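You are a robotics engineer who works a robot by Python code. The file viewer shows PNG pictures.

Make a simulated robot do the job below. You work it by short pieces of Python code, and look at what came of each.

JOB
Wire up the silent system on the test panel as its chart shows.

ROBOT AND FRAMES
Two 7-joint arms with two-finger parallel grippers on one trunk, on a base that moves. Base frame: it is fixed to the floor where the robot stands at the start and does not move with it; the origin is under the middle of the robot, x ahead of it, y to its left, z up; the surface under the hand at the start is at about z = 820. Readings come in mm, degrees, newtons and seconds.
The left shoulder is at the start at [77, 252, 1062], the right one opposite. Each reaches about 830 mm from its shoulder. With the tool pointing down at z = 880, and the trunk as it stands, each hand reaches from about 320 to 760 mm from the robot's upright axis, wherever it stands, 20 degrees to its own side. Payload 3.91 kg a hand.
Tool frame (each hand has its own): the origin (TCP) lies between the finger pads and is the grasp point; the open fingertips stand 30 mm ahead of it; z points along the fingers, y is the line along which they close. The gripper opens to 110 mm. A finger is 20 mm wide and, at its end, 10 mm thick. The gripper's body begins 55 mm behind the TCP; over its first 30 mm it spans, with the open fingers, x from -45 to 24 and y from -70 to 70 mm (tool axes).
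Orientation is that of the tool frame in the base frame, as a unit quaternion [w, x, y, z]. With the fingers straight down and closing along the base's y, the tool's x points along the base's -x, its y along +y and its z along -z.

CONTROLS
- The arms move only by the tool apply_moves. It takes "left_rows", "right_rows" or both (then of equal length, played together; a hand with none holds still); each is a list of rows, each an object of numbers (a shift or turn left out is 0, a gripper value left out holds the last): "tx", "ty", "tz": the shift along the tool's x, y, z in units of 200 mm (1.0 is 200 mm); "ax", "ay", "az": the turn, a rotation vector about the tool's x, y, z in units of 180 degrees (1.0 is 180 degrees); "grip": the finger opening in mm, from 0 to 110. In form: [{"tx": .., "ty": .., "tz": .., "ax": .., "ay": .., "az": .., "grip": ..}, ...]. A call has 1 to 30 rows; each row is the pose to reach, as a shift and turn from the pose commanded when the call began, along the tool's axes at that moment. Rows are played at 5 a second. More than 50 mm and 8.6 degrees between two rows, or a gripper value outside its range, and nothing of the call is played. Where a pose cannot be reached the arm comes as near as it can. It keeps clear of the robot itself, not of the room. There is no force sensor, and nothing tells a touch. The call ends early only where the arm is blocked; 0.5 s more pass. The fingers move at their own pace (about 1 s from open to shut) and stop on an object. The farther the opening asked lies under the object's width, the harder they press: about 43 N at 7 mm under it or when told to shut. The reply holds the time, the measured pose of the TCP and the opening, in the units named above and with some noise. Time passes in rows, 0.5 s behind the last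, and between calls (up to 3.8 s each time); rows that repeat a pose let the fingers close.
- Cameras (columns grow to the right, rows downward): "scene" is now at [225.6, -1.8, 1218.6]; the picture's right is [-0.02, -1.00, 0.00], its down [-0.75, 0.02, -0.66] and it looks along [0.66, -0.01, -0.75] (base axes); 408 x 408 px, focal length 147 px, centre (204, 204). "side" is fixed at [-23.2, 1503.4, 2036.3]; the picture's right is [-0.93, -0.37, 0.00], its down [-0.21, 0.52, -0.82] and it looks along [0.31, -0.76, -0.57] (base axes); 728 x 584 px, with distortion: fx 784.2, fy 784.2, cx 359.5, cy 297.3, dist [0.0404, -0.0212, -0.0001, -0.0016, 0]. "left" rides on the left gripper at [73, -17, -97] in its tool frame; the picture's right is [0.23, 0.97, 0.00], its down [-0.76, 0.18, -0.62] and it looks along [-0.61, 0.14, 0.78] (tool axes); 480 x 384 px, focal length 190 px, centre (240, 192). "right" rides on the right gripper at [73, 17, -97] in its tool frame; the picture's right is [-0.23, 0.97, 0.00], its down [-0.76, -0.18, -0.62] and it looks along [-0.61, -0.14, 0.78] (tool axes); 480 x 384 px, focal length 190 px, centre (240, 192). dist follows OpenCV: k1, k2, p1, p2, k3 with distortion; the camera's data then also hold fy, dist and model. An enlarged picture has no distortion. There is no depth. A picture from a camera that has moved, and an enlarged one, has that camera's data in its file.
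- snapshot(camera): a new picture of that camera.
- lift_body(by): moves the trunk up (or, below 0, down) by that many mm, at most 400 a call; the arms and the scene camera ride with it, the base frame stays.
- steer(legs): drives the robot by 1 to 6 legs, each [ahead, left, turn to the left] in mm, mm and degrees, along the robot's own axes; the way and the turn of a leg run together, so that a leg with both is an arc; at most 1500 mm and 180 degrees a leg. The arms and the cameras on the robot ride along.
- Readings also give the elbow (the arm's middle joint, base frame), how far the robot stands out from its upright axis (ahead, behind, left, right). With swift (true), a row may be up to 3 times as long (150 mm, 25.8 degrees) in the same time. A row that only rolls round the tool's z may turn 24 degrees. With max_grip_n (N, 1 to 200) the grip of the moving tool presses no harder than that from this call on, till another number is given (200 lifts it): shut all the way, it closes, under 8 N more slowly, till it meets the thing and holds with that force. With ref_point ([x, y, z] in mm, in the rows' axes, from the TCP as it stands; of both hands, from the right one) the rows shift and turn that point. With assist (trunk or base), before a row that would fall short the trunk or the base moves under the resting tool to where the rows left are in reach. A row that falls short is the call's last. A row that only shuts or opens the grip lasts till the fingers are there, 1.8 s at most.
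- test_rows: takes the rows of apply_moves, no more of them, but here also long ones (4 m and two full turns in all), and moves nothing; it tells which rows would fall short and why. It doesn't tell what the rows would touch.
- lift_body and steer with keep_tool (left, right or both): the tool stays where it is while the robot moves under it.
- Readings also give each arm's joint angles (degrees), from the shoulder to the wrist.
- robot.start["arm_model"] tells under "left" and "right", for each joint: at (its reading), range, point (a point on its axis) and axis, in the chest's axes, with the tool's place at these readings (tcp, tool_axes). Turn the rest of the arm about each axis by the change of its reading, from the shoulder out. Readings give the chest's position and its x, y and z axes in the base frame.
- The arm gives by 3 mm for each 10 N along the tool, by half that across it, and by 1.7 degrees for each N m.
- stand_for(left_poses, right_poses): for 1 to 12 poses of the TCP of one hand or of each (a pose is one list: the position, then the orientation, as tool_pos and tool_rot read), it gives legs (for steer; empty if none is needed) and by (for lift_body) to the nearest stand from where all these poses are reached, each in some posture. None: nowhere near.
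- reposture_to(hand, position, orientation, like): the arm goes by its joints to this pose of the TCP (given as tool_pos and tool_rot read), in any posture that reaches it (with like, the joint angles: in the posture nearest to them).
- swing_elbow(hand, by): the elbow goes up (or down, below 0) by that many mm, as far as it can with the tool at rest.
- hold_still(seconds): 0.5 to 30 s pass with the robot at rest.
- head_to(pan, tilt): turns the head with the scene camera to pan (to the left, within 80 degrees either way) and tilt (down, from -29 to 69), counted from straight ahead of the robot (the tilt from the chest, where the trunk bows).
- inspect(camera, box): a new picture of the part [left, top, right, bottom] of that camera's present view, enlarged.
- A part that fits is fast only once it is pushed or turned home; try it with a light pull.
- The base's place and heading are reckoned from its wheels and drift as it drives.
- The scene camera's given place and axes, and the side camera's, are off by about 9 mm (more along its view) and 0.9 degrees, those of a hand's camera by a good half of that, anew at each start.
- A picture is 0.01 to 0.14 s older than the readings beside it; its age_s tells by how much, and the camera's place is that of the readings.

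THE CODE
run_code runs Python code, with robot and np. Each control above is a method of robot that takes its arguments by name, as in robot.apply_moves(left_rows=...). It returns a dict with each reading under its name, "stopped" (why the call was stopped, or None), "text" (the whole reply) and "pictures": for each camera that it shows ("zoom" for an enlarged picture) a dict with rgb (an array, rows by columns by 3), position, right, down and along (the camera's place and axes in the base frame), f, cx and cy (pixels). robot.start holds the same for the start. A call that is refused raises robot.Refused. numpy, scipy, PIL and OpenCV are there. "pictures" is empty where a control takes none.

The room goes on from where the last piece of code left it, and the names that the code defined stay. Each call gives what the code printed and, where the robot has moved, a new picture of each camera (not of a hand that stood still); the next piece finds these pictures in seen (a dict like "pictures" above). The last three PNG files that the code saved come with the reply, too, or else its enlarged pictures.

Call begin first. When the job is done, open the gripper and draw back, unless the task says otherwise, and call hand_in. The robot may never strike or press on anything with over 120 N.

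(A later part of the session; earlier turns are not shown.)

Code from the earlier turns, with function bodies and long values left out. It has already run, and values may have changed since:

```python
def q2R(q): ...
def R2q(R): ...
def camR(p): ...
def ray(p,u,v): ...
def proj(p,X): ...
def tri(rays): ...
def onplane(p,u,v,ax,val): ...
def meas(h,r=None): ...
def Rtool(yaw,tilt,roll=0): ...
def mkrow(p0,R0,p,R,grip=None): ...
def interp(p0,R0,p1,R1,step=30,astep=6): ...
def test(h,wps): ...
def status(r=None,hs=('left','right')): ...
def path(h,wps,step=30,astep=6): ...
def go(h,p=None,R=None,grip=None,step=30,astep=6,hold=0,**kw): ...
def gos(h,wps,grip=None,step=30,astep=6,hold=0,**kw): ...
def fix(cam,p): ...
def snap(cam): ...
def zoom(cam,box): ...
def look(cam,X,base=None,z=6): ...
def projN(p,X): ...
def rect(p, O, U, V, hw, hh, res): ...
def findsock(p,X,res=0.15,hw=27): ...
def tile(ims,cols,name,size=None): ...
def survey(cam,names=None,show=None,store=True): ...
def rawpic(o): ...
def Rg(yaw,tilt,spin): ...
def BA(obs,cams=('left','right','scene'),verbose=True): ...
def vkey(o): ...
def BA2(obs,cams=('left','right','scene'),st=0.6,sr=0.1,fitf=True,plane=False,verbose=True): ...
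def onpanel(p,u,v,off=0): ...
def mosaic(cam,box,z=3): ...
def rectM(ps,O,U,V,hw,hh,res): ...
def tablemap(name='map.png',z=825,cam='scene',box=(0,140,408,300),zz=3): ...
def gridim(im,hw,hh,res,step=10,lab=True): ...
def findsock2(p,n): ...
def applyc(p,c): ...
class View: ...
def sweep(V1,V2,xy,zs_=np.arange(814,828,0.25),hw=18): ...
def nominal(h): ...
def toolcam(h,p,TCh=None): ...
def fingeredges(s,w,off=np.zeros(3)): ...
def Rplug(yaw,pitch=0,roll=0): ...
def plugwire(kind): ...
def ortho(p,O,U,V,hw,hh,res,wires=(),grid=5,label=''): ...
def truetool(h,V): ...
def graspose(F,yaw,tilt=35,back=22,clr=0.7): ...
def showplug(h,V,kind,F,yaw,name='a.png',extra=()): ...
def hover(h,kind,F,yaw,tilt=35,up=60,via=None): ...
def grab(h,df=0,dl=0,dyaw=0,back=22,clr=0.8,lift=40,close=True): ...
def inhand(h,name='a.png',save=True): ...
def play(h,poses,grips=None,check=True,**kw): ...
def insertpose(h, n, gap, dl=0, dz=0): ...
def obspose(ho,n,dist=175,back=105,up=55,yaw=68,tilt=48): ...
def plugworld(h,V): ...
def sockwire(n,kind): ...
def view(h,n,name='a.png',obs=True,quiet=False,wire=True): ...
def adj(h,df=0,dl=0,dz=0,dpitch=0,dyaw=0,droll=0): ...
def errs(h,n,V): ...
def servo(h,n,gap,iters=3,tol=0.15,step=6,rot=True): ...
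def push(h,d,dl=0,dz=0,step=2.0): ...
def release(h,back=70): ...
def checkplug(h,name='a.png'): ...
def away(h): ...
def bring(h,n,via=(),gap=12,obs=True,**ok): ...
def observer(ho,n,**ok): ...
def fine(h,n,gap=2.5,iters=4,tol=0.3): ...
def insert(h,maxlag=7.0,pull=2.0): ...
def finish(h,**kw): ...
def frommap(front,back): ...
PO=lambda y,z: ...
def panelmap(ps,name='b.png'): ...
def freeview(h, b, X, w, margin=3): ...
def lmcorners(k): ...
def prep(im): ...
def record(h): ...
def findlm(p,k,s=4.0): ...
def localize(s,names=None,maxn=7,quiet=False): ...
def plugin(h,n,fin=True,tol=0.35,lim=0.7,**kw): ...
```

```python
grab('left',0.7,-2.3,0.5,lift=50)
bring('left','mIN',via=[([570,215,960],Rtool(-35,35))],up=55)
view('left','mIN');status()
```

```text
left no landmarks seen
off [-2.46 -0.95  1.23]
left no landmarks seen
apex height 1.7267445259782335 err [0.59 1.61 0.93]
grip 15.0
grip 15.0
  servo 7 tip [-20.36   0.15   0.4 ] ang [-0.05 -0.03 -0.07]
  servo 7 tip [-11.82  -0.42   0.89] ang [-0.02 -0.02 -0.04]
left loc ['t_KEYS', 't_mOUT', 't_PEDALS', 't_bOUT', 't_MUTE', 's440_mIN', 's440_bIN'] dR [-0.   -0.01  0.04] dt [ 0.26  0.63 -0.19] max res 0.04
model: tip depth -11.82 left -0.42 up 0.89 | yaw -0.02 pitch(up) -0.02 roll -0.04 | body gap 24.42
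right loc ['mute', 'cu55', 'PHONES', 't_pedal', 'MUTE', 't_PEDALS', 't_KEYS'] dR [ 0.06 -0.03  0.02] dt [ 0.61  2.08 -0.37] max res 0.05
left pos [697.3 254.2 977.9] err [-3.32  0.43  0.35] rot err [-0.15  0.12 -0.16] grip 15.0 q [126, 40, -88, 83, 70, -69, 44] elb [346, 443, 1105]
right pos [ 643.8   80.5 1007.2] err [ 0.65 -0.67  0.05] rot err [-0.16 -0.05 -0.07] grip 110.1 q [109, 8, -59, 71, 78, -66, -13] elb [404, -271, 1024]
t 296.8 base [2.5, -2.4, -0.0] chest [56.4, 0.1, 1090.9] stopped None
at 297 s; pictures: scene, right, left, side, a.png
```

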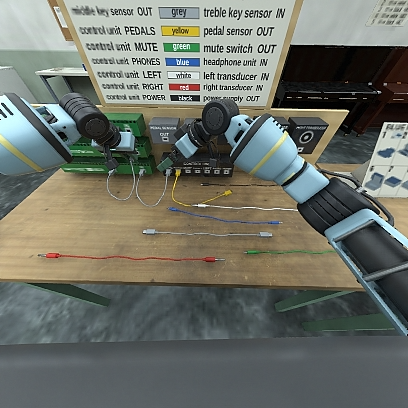

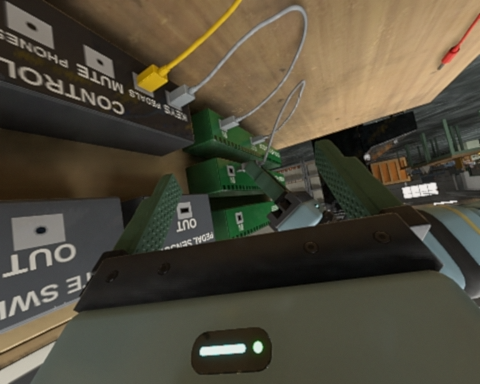

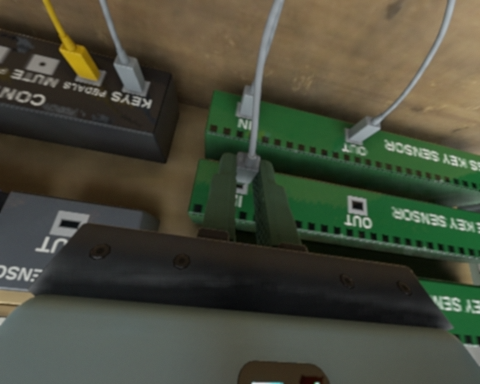

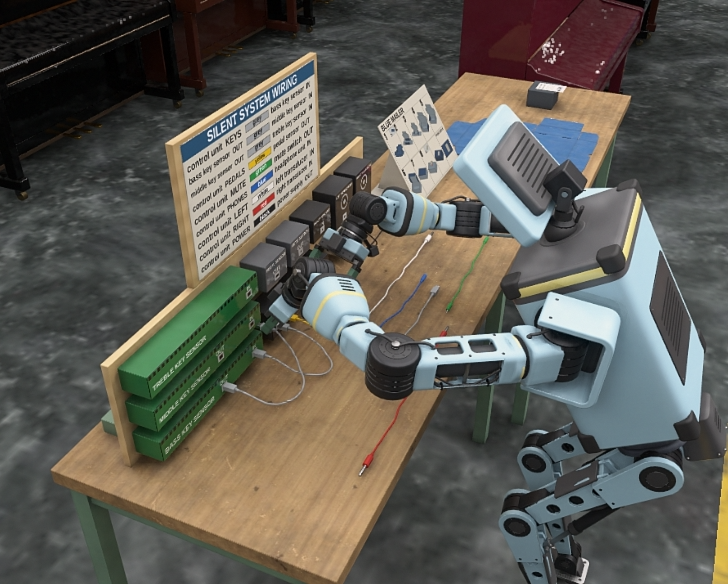

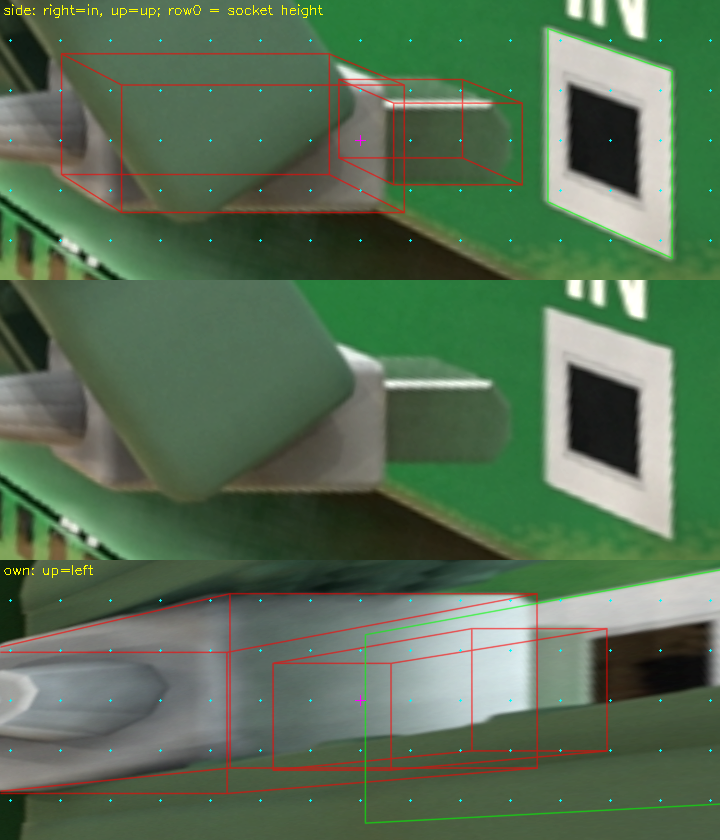

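```python
adj('left',-1.3,0,0.1);plugin('left','mIN')
```

```text
fine 7 tip [-13.12  -0.42   0.99] ang [-0.02 -0.02 -0.04]
  fine 7 tip [-2.2  -0.22 -0.46] ang [-0.05  0.02 -0.  ]
  fine 7 tip [-2.78 -0.18  0.13] ang [-0.08 -0.02 -0.04]
  push +4.8: 7 tip [ 1.43 -0.19 -0.29] ang [ 0.   -0.13 -0.04] body gap 11.17 grip 15.0
  push +4.0: 7 tip [ 4.34 -0.08 -0.24] ang [-0.08 -0.46 -0.01] body gap 8.26 grip 15.0
  push +4.0: 7 tip [ 7.15 -0.14 -0.28] ang [-0.02 -0.68 -0.03] body gap 5.45 grip 15.0
  push +4.0: 7 tip [10.68 -0.25 -0.34] ang [-0.04 -0.64 -0.04] body gap 1.92 grip 15.0
  push +2.0: 7 tip [12.32 -0.29 -0.37] ang [-0.06 -0.79 -0.05] body gap 0.28 grip 15.0
  push +2.0: 7 tip [12.32 -0.28 -0.37] ang [-0.03 -0.97 -0.04] body gap 0.28 grip 15.0
  push +1.3: 7 tip [12.41 -0.2  -0.39] ang [ 0.   -1.3  -0.02] body gap 0.19 grip 15.0
lag 6.92 body gap 0.19
  push -8.9: 7 tip [12.33 -0.31 -0.3 ] ang [-0.01 -0.02 -0.02] body gap 0.27 grip 15.0
moved under pull -0.08
  push +2.7: 7 tip [12.37 -0.29 -0.32] ang [-0.06 -0.31 -0.06] body gap 0.23 grip 15.0
holds True
at 317 s; pictures: scene, right, left, side, a.png, map.png
```

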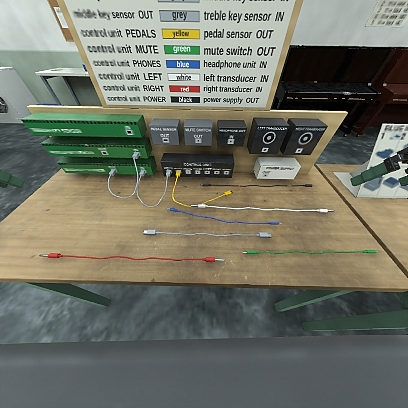

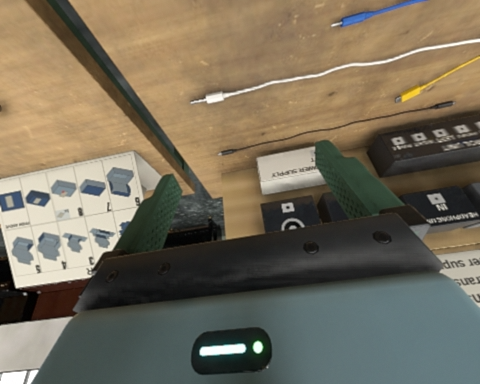

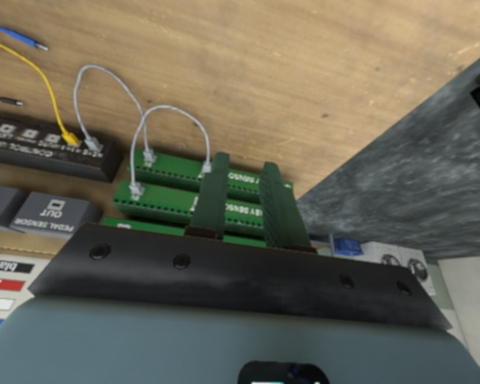

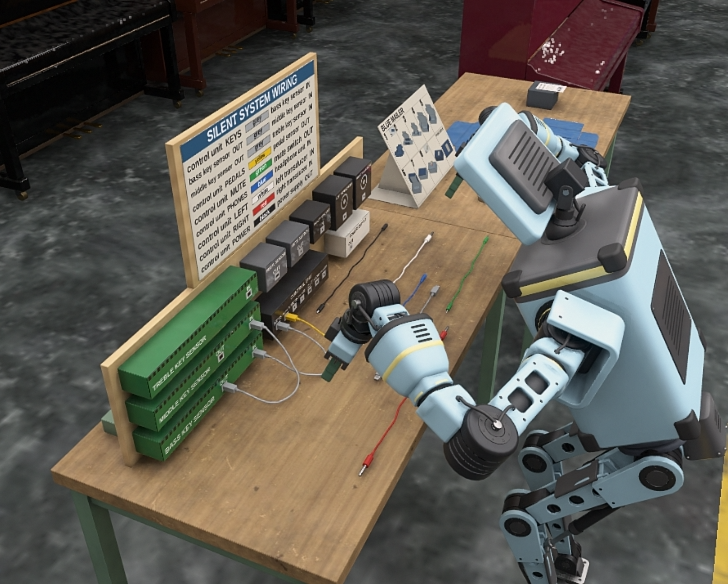

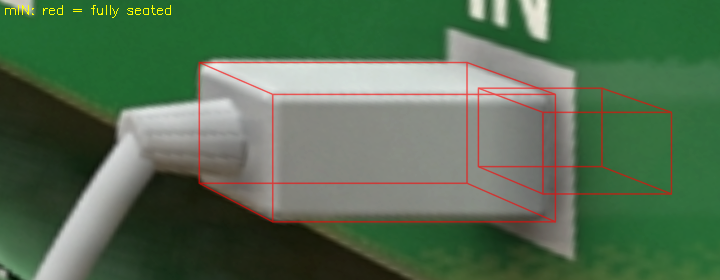

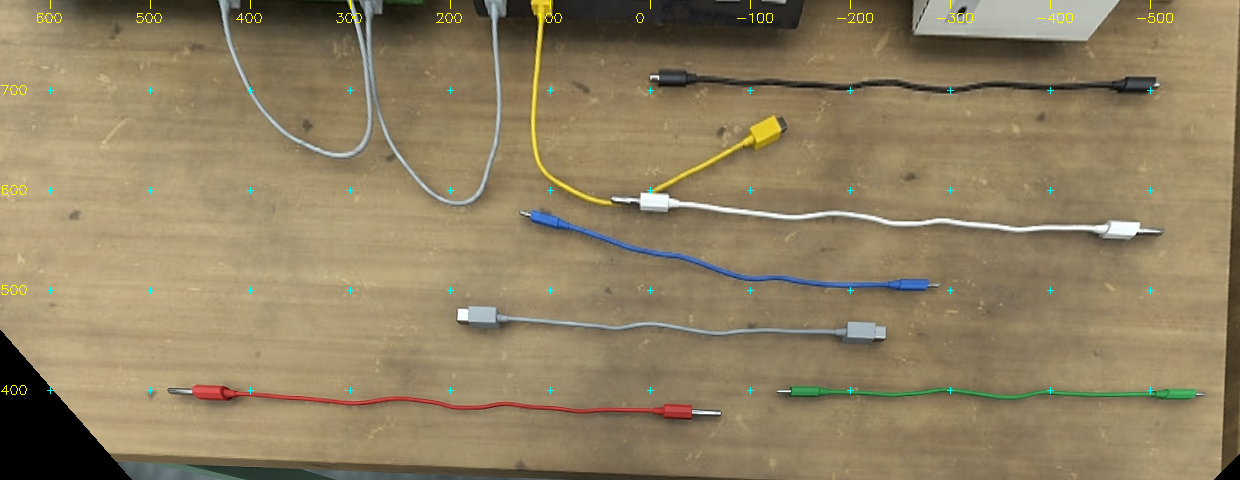

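```python
for t in (35,30,25): print(t,test('left',[([500,200,980],Rtool(40,35)),(graspose((473,180),87,t)[0]+[0,0,60],Rtool(87,t)),graspose((473,180),87,t)])['text'])
print(test('right',[([480,0,980],Rtool(40,35)),(graspose((473,180),87,35)[0]+[0,0,60],Rtool(87,35)),graspose((473,180),87,35)])['text'])
```

```text
35 every row is in reach
30 every row is in reach
25 every row is in reach
every row is in reach
at 317 s; pictures: scene, side
```

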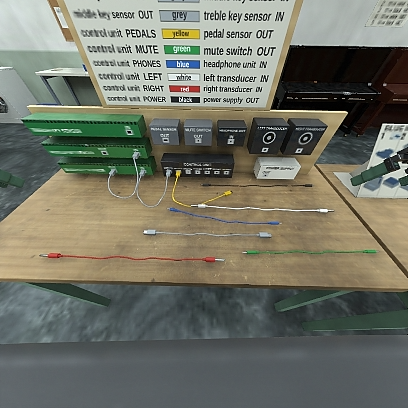

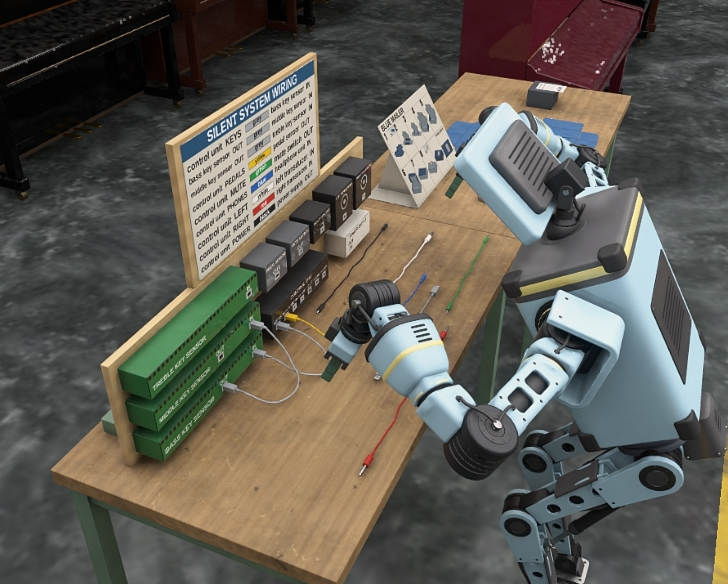

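```python
hover('left','grey',(473,180),87,via=[([500,200,980],Rtool(40,35))])
```

```text
left loc ['t_bOUT', 's440_bIN', 's480_bIN', 's525_bIN'] dR [ 0.09 -0.05  0.04] dt [-0.12 -0.01  0.81] max res 0.03
true-cmd [-1.36  0.5   1.26] [ 0.12  0.07 -0.02]
left pos [471.1 158.9 911.7] err [-0.8  -0.11  0.29] rot err [ 0.08  0.1  -0.03] grip 31.6 q [142, 16, -118, 104, 98, -99, 167] elb [382, 317, 1191]
t 321.0 base [2.5, -2.4, -0.0] chest [55.8, 0.0, 1095.5] stopped None
at 321 s; pictures: scene, left, side, a.png
```

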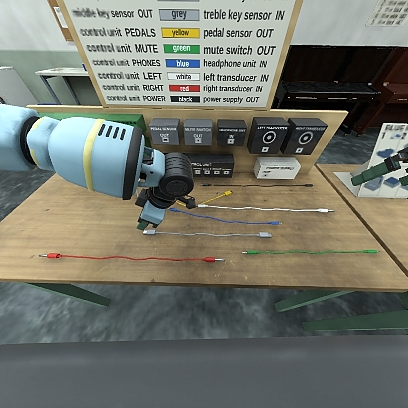

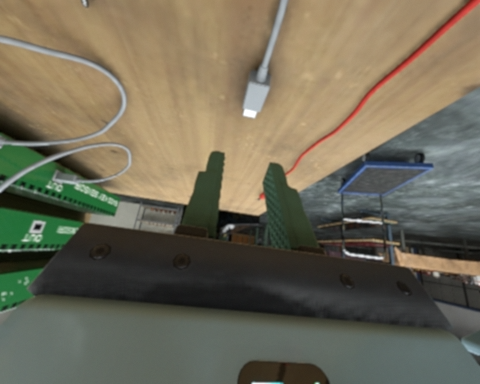

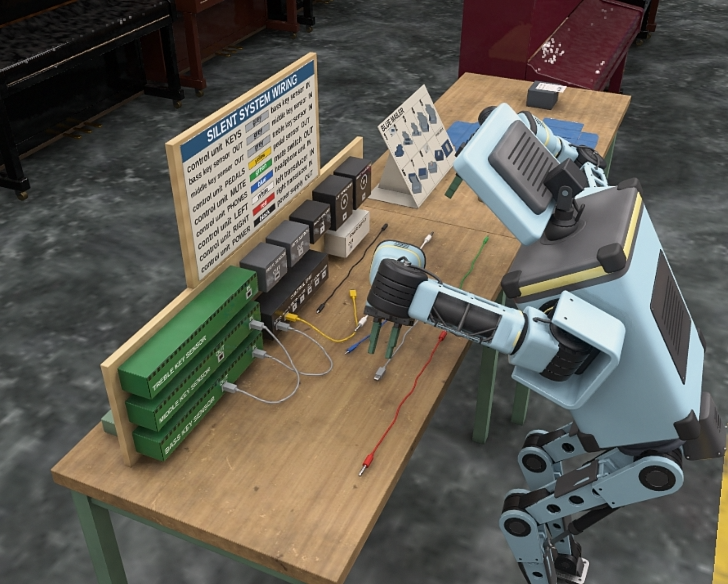

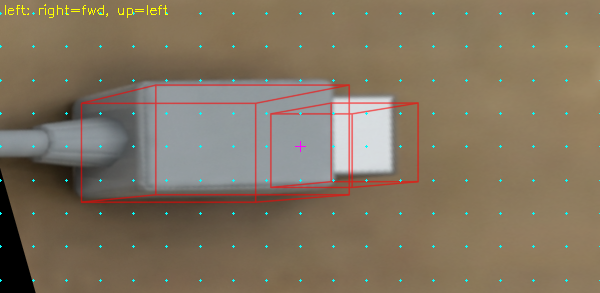

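```python
grab('left',-2.0,0.9,0.3,lift=45)
bring('left','mOUT',via=[([478,300,897],Rtool(80,35)),([490,500,897],Rtool(75,35)),([570,450,965],Rtool(30,35))],up=65,dist=190)
view('left','mOUT');status()
```

```text
left no landmarks seen
off [-0.85  0.08  1.4 ]
left no landmarks seen
apex height 0.23012458157120363 err [-0.26 -1.12 -0.54]
grip 14.6
grip 14.6
  servo 7 tip [-20.47  -0.82   1.14] ang [-0.01 -0.11  0.09]
  servo 7 tip [-11.47  -0.16   0.46] ang [ 0.01 -0.11  0.06]
left loc ['t_mIN', 's480_mIN', 's440_bIN', 't_bIN', 's525_mIN', 's480_bIN', 's525_bIN'] dR [ 0.03 -0.01  0.01] dt [0.32 0.68 0.26] max res 0.03
model: tip depth -11.47 left -0.16 up 0.46 | yaw 0.01 pitch(up) -0.11 roll 0.06 | body gap 24.07
right loc ['t_pedal', 't_KEYS', 'tIN', 't_mIN', 't_bIN', 't_mOUT', 't_bOUT'] dR [ 0.01 -0.02 -0.03] dt [ 1.61  1.06 -0.53] max res 0.05
left pos [704.7 383.7 974.8] err [-1.34 -0.72 -0.39] rot err [-0.01  0.2  -0.01] grip 15.0 q [138, 49, -111, 76, 87, -54, 27] elb [302, 488, 1150]
right pos [ 647.7  196.2 1017.8] err [-0.08  0.42  0.64] rot err [-0.17 -0.11  0.07] grip 110.1 q [114, -13, -60, 46, 75, -61, -17] elb [393, -153, 1066]
t 341.8 base [2.5, -2.4, -0.0] chest [56.1, -0.2, 1097.3] stopped None
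at 342 s; pictures: scene, right, left, side, a.png
```

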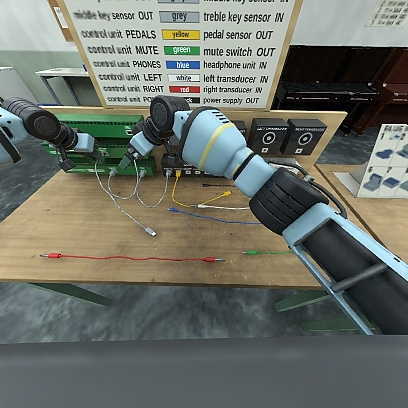

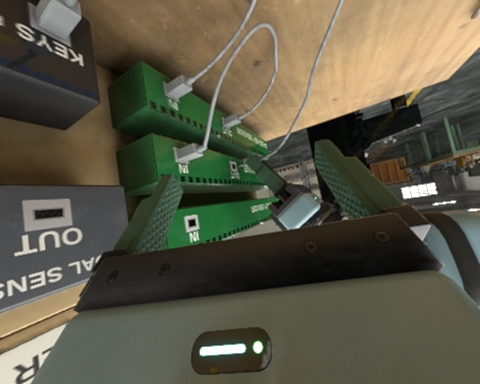

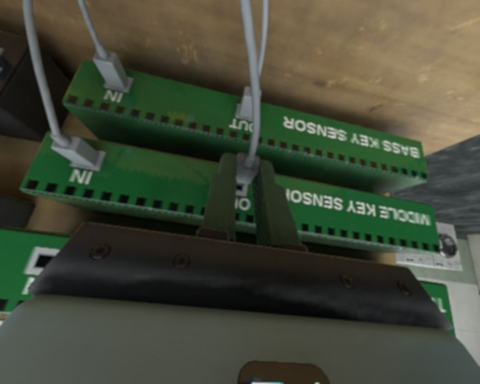

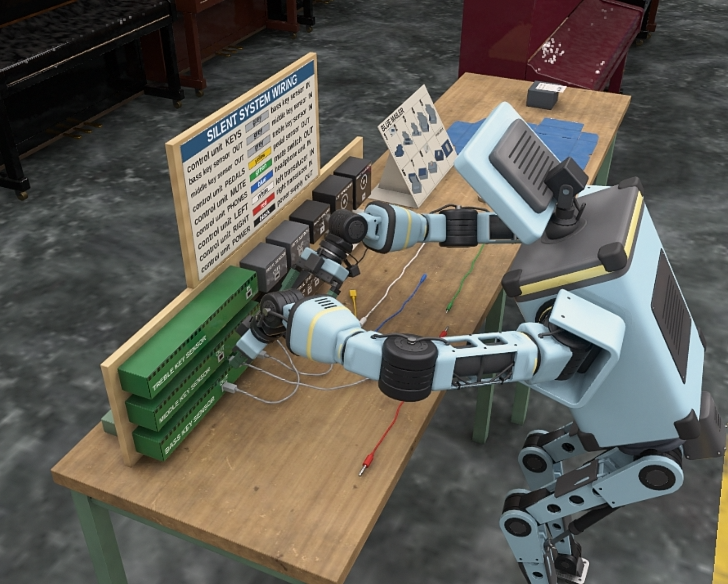

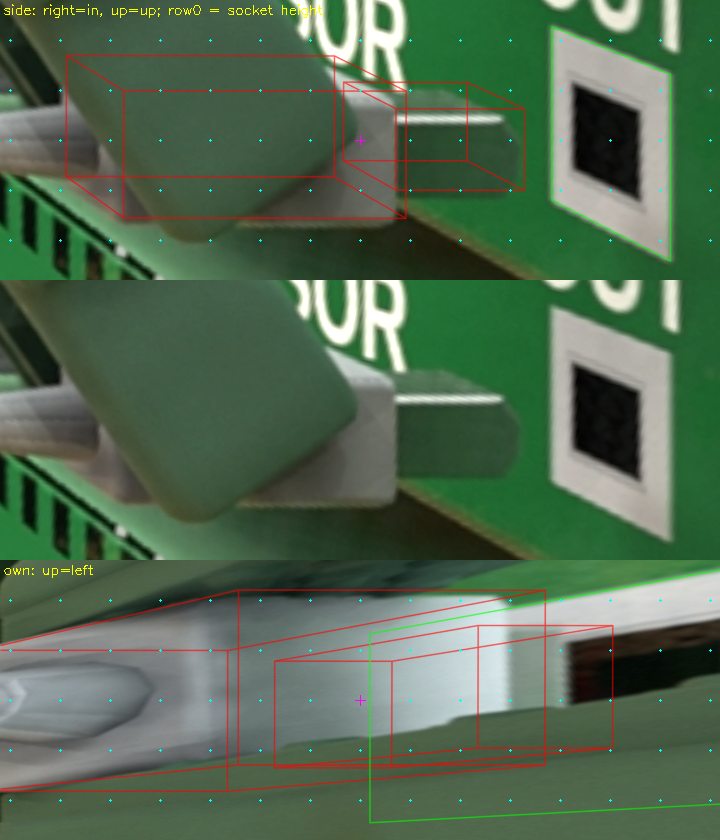

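```python
adj('left',-0.7,0,-0.9);plugin('left','mOUT')
```

```text
fine 7 tip [-12.18  -0.16  -0.43] ang [ 0.01 -0.11  0.06]
  fine 7 tip [-2.54  0.03 -0.33] ang [-0.1  -0.14  0.05]
  push +4.5: 7 tip [ 1.17  0.23 -0.08] ang [-0.09 -0.07  0.04] body gap 11.43 grip 15.0
  push +4.0: 7 tip [ 3.64 -0.1  -0.07] ang [-0.   -0.35  0.03] body gap 8.96 grip 15.0
  push +4.0: 7 tip [ 6.66 -0.07 -0.08] ang [-0.05 -0.48  0.1 ] body gap 5.94 grip 15.0
  push +3.7: 7 tip [10.12  0.01 -0.1 ] ang [-0.09 -0.7   0.04] body gap 2.48 grip 15.0
  push +2.0: 7 tip [11.58 -0.09 -0.11] ang [-0.03 -0.64  0.06] body gap 1.02 grip 15.0
  push +2.0: 7 tip [12.24 -0.04 -0.14] ang [-0.05 -0.77  0.07] body gap 0.36 grip 15.0
  push +1.6: 7 tip [12.32 -0.05 -0.16] ang [-0.02 -0.96  0.07] body gap 0.28 grip 15.0
lag 6.93 body gap 0.28
  push -8.9: 7 tip [12.26 -0.   -0.07] ang [-0.07  0.11  0.08] body gap 0.34 grip 15.0
moved under pull -0.06
  push +2.7: 7 tip [12.26  0.06 -0.07] ang [-0.09 -0.09  0.03] body gap 0.34 grip 15.0
holds True
at 360 s; pictures: scene, right, left, side, a.png, map.png
```

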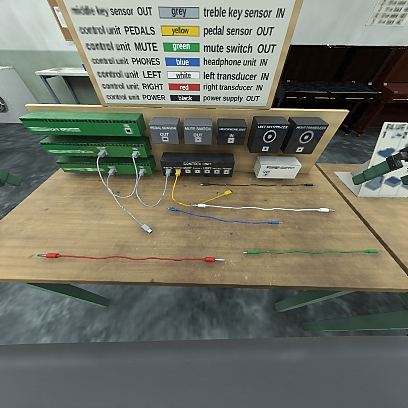

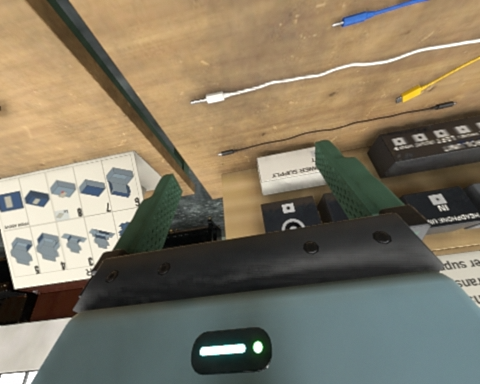

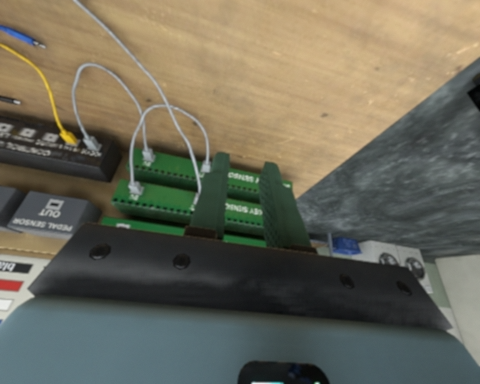

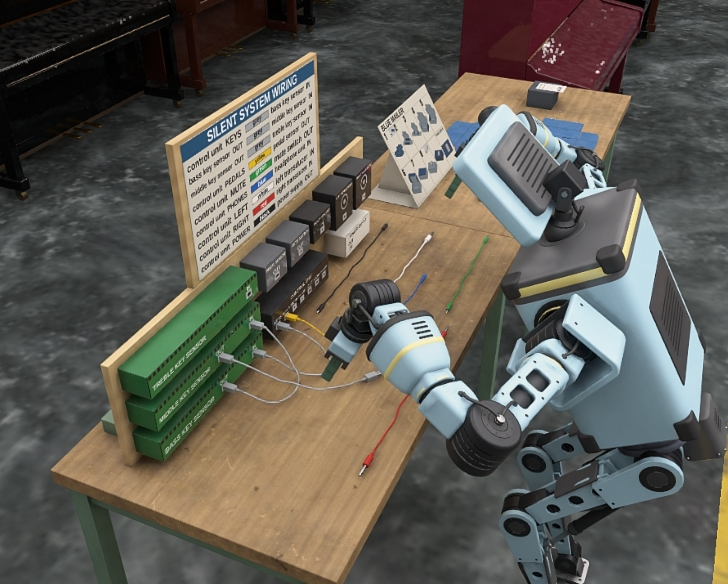

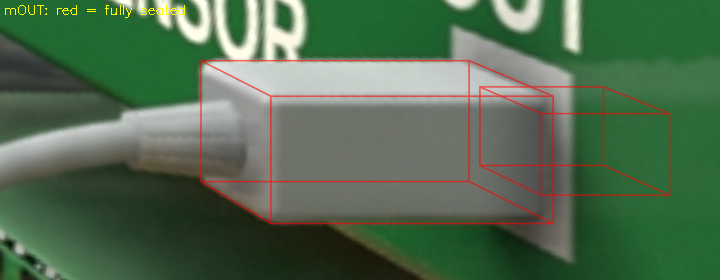

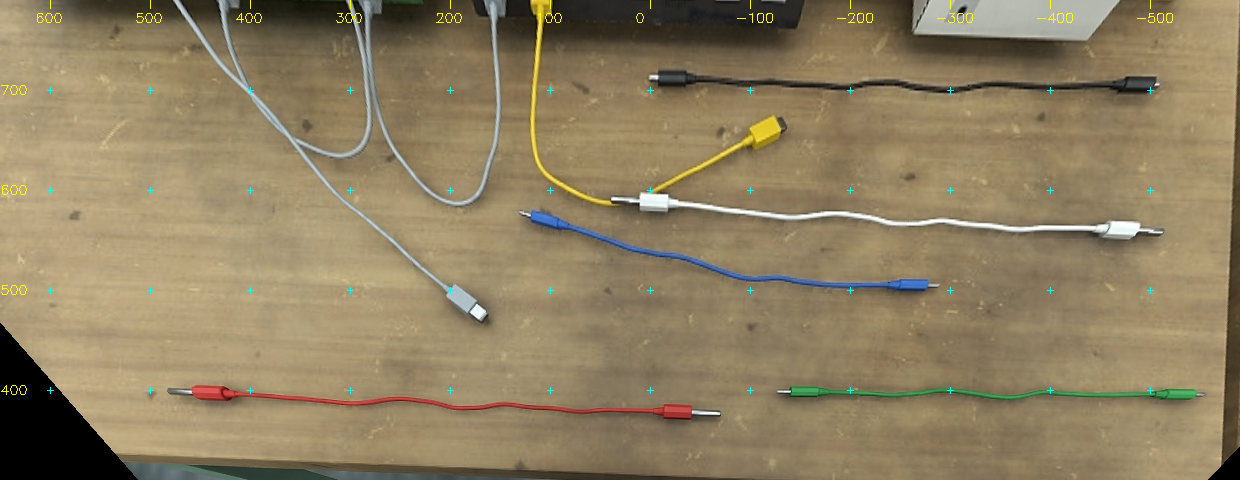

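```python
hover('left','grey',*frommap((472,308),(451,291)),via=[([490,260,1000],Rtool(-70,35))])
```

```text
left no landmarks seen
true-cmd [-1.2   0.42  1.7 ] [-0.14  0.14  0.08]
left pos [494.1 194.6 912.1] err [-1.12  0.27  0.69] rot err [-0.21  0.16  0.24] grip 31.7 q [120, 47, -93, 91, 125, -84, -87] elb [322, 476, 1083]
t 365.6 base [2.5, -2.4, -0.0] chest [56.3, -0.6, 1097.9] stopped None
at 366 s; pictures: scene, left, side, a.png
```

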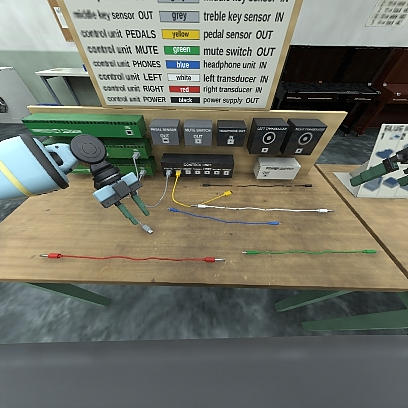

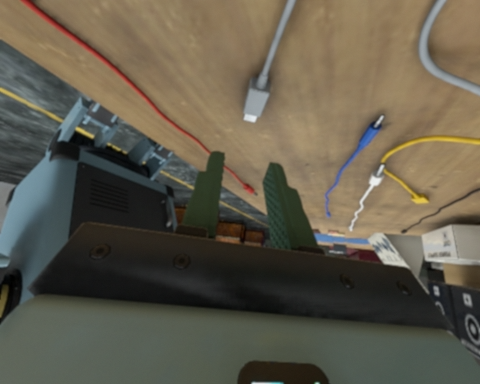

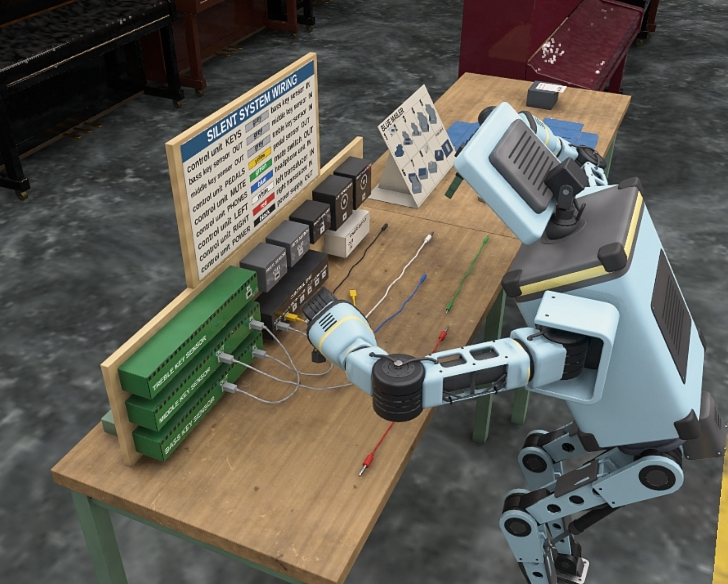

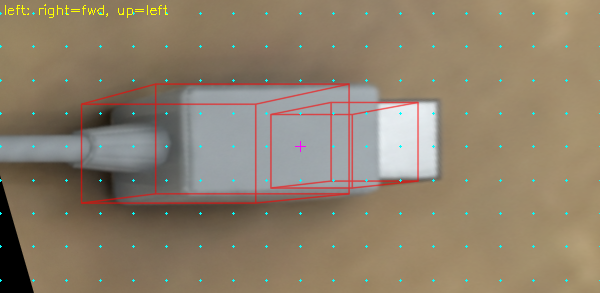

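```python
grab('left',4.5,0.1,0,lift=45)
bring('left','tIN',via=[([535,225,950],Rtool(-85,35)),([590,235,1040],Rtool(-30,35))],up=55)
view('left','tIN');status()
```

```text
left no landmarks seen
off [-1.16  0.44  1.63]
left loc ['t_psu'] dR [-0.02 -0.01  0.02] dt [0.11 0.03 0.13] max res 0.0
apex height 1.8017757664084684 err [-0.65  0.12  0.98]
grip 14.5
grip 14.5
  servo 7 tip [-20.53  -0.79   0.85] ang [ 0.13 -0.15 -0.24]
  servo 7 tip [-11.47  -0.06   0.22] ang [ 0.16 -0.1   0.28]
left loc ['pedal24', 't_mIN', 'pedal', 'pedal-24', 't_mOUT', 's440_tIN', 't_KEYS'] dR [-0.02 -0.04  0.09] dt [-0.33  0.32 -0.11] max res 0.05
model: tip depth -11.47 left -0.06 up 0.22 | yaw 0.16 pitch(up) -0.10 roll 0.28 | body gap 24.07
right loc ['mute24', 't_pedal', 't_PEDALS', 't_KEYS', 't_tIN', 't_mIN', 't_bIN'] dR [ 0.09  0.03 -0.01] dt [ 0.69  0.8  -1.52] max res 0.04
left pos [ 700.   254.4 1062.1] err [-2.41 -0.26  1.2 ] rot err [-0.02  0.14  0.24] grip 14.8 q [143, 37, -102, 78, 84, -67, 41] elb [336, 427, 1186]
right pos [ 643.5   81.  1091.3] err [ 0.38 -0.14  0.39] rot err [ 0.14 -0.21  0.15] grip 110.1 q [116, 5, -54, 66, 80, -73, -13] elb [407, -254, 1074]
t 382.9 base [2.5, -2.4, -0.0] chest [55.8, 0.1, 1095.4] stopped None
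at 383 s; pictures: scene, right, left, side, a.png
```

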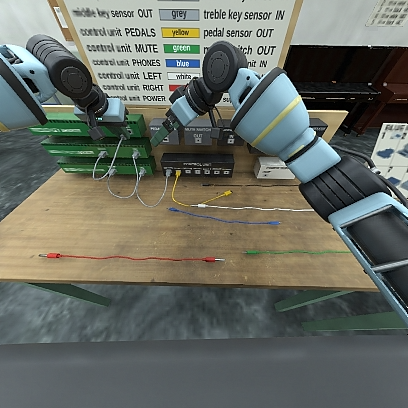

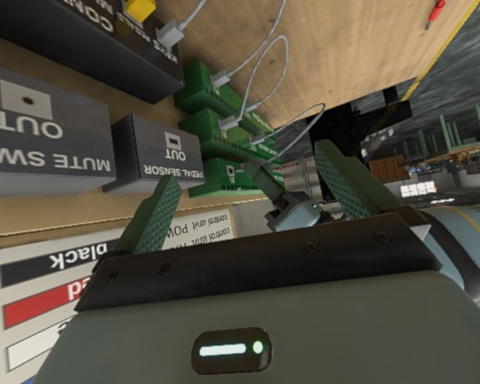

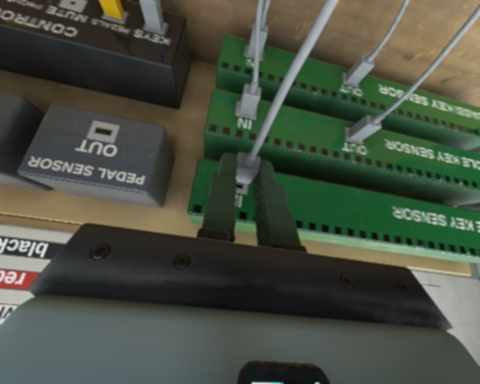

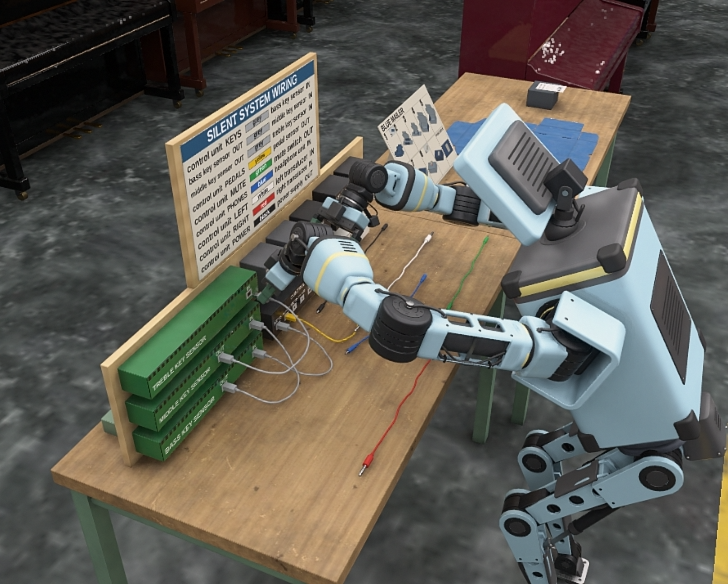

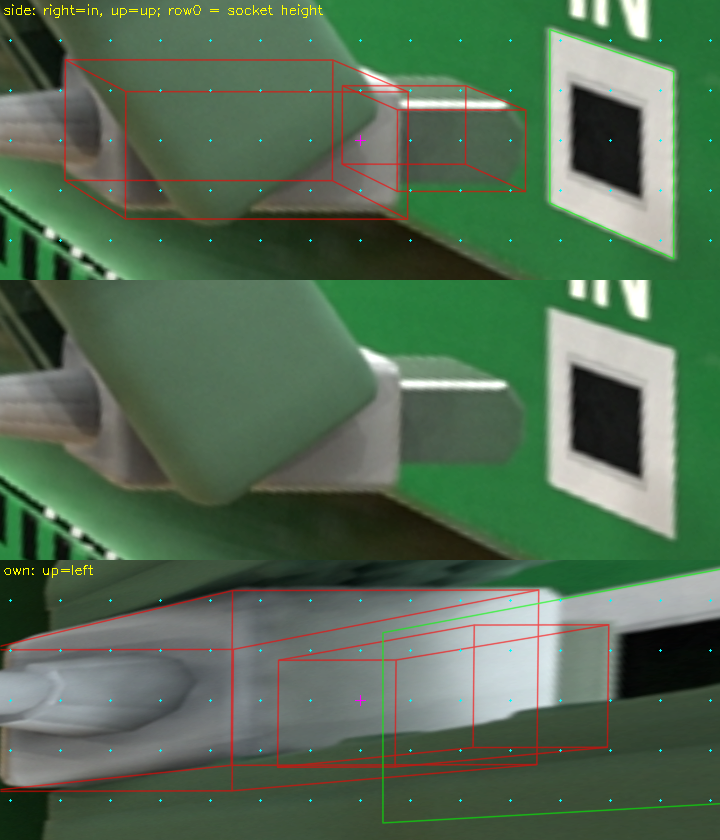

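```python
adj('left',-0.3,0,0.7);plugin('left','tIN')
```

```text
fine 7 tip [-11.77  -0.07   0.92] ang [ 0.16 -0.1   0.28]
  fine 7 tip [-2.83  0.73  0.17] ang [ 0.16 -0.14  0.28]
  fine 7 tip [-2.3   0.16  0.35] ang [ 0.14 -0.1   0.28]
  fine 7 tip [-2.46 -0.72  0.05] ang [ 0.15 -0.12  0.26]
  fine 7 tip [-2.88  0.58 -0.28] ang [ 0.19 -0.13  0.26]
  push +4.9: 7 tip [ 1.92  0.25 -0.07] ang [ 0.16 -0.15  0.25] body gap 10.68 grip 14.8
  push +4.0: 7 tip [ 5.56  0.16 -0.06] ang [ 0.16 -0.31  0.21] body gap 7.04 grip 14.8
  push +4.0: 7 tip [ 7.44  0.05 -0.09] ang [ 0.19 -0.61  0.26] body gap 5.16 grip 14.8
  push +4.0: 7 tip [10.83  0.13 -0.1 ] ang [ 0.18 -0.65  0.25] body gap 1.77 grip 14.8
  push +2.0: 7 tip [12.47  0.04 -0.17] ang [ 0.24 -0.56  0.26] body gap 0.13 grip 14.8
  push +2.0: 7 tip [12.46  0.1  -0.18] ang [ 0.15 -0.93  0.25] body gap 0.14 grip 14.8
  push +1.5: 7 tip [12.41  0.13 -0.16] ang [ 0.04 -0.97  0.22] body gap 0.19 grip 14.8
lag 7.06 body gap 0.19
  push -9.1: 7 tip [12.4   0.11 -0.07] ang [0.06 0.18 0.26] body gap 0.20 grip 14.8
moved under pull -0.01
  push +2.7: 7 tip [12.44  0.08 -0.1 ] ang [0.07 0.01 0.23] body gap 0.16 grip 14.8
holds True
at 405 s; pictures: scene, right, left, side, a.png, map.png
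```

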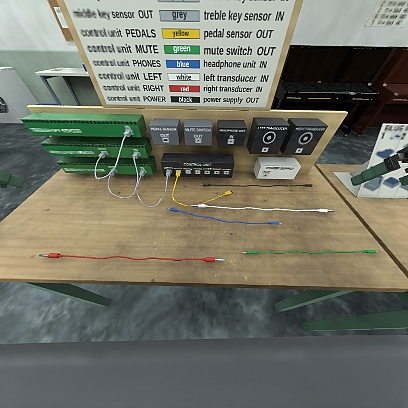

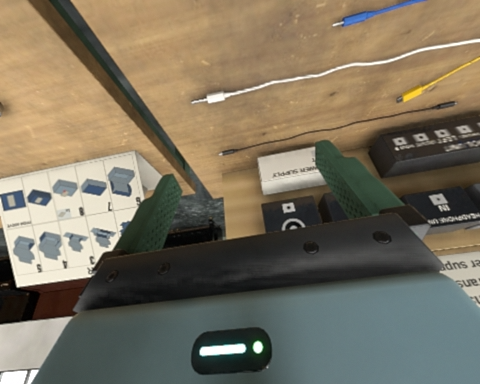

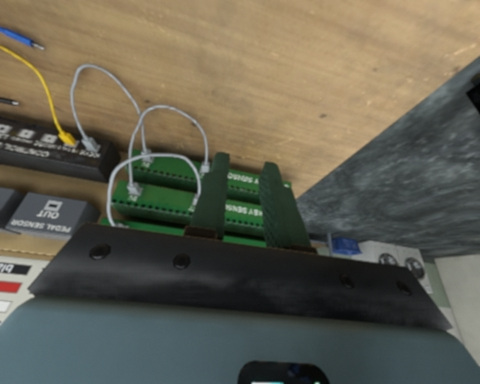

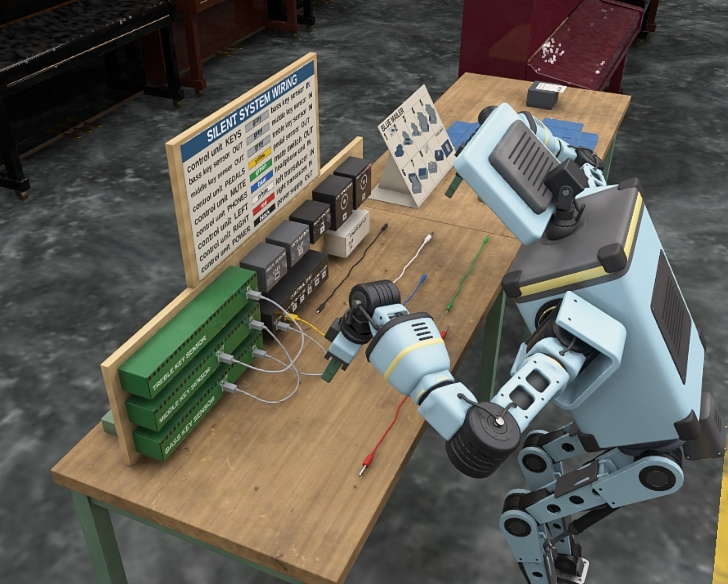

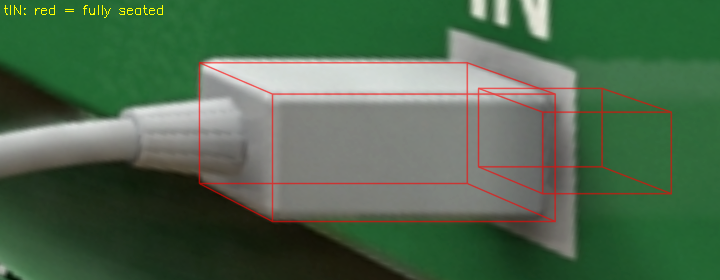

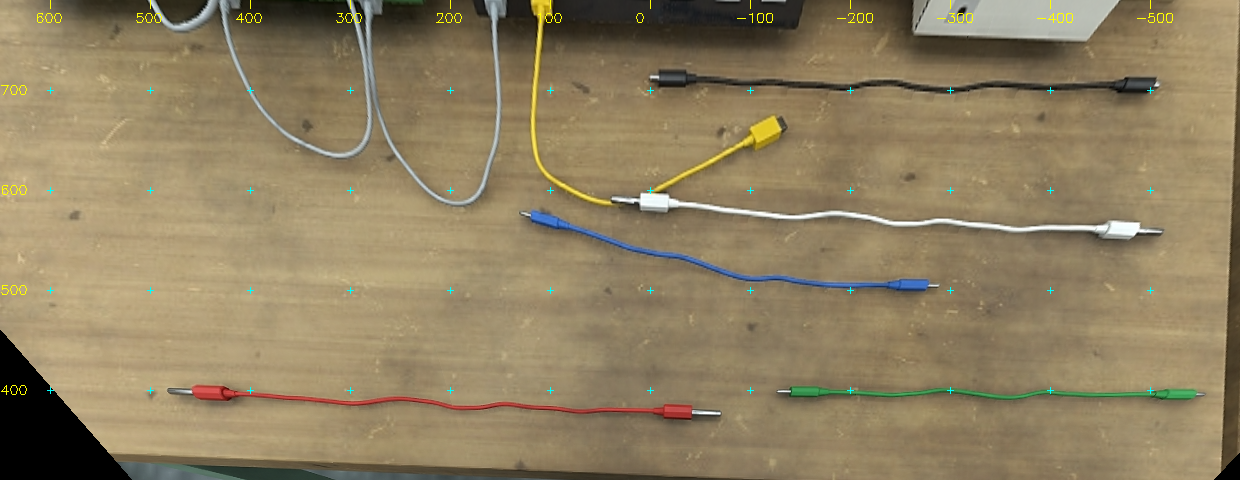

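```python
hover('left','yellow',*frommap((779,128),(753,139)),via=[([520,200,1050],Rtool(-30,35)),([580,-20,1020],Rtool(-60,35))])
```

```text
left loc ['t_RIGHT', 't_POWER', 't_psu'] dR [-0.1   0.02 -0.  ] dt [-0.56 -0.26 -0.3 ] max res 0.03
true-cmd [-2.22 -0.74  1.8 ] [-0.15  0.24  0.19]
left pos [ 653.2 -110.2  911.5] err [-0.61 -0.55  0.09] rot err [-0.08  0.23  0.34] grip 32.8 q [119, 0, -90, 54, 97, -55, -15] elb [404, 222, 1072]
t 410.1 base [2.5, -2.4, -0.0] chest [55.8, -0.2, 1094.6] stopped None
at 410 s; pictures: scene, left, side, a.png
```

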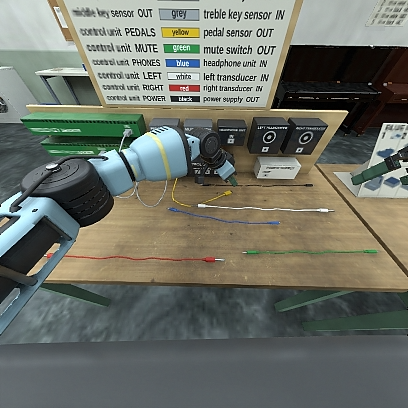

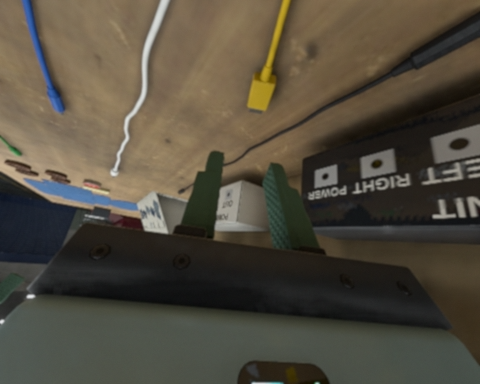

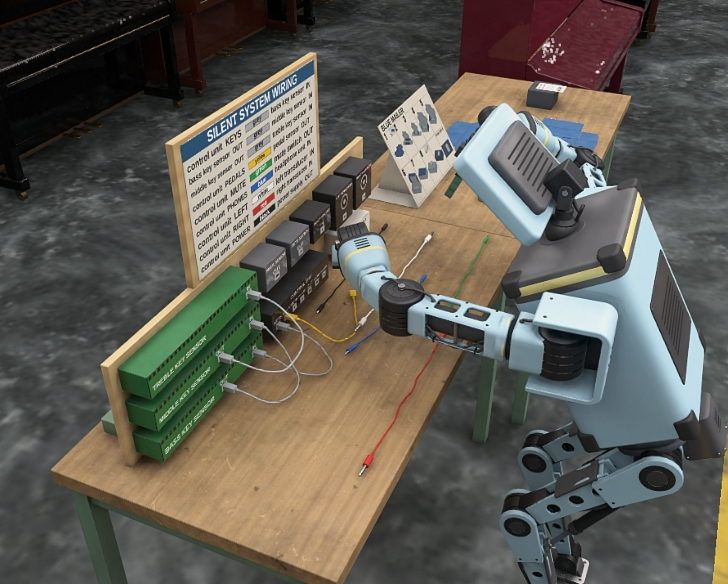

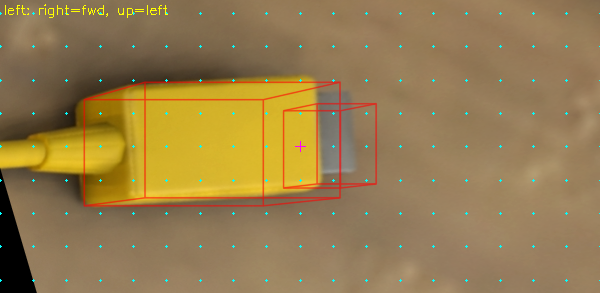

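```python
grab('left',-2,1.5,3,lift=25)
bring('left','pedal',via=[([650,-175,885],Rtool(-66,35)),([640,-110,960],Rtool(-50,35)),([630,20,1035],Rtool(-15,35))],up=55)
view('left','pedal');status()
```

```text
left loc ['LEFT', 'RIGHT'] dR [-0.02 -0.01 -0.02] dt [-0.73 -0.12  0.26] max res 0.06
off [-2.36 -0.54  1.66]
left no landmarks seen
apex height 1.3706533611548366 err [ 2.27 -0.89  0.58]
grip 15.7
grip 15.7
  servo 7 tip [-20.1   -0.41   2.07] ang [ 0.22 -0.13 -0.09]
  servo 7 tip [-12.01  -0.03  -0.55] ang [-0.25  0.15 -0.04]
left loc ['mute24', 'mute', 'mute-24', 'cu55', 't_mIN', 't_PEDALS', 'cu12'] dR [ 0.03 -0.    0.02] dt [-1.39 -0.93 -0.  ] max res 0.05
model: tip depth -12.01 left -0.03 up -0.55 | yaw -0.25 pitch(up) 0.15 roll -0.04 | body gap 20.71
right loc ['t_head', 'mute24', 'cu-30', 'cu12', 'LEFT', 'pedal-24', 'PHONES'] dR [ 0.04  0.02 -0.01] dt [0.64 1.26 0.27] max res 0.03
left pos [ 700.1  129.  1035.5] err [-2.1  -0.52  1.2 ] rot err [-0.09 -0.04  0.26] grip 15.7 q [140, 23, -104, 76, 81, -66, 55] elb [375, 356, 1187]
right pos [ 636.3  -42.1 1065.5] err [-1.74  1.44  0.58] rot err [ 0.1   0.19 -0.32] grip 110.1 q [108, 22, -50, 80, 85, -76, -17] elb [386, -357, 1040]
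t 426.2 base [2.5, -2.4, -0.0] chest [55.4, 0.3, 1098.3] stopped None
at 426 s; pictures: scene, right, left, side, a.png
```

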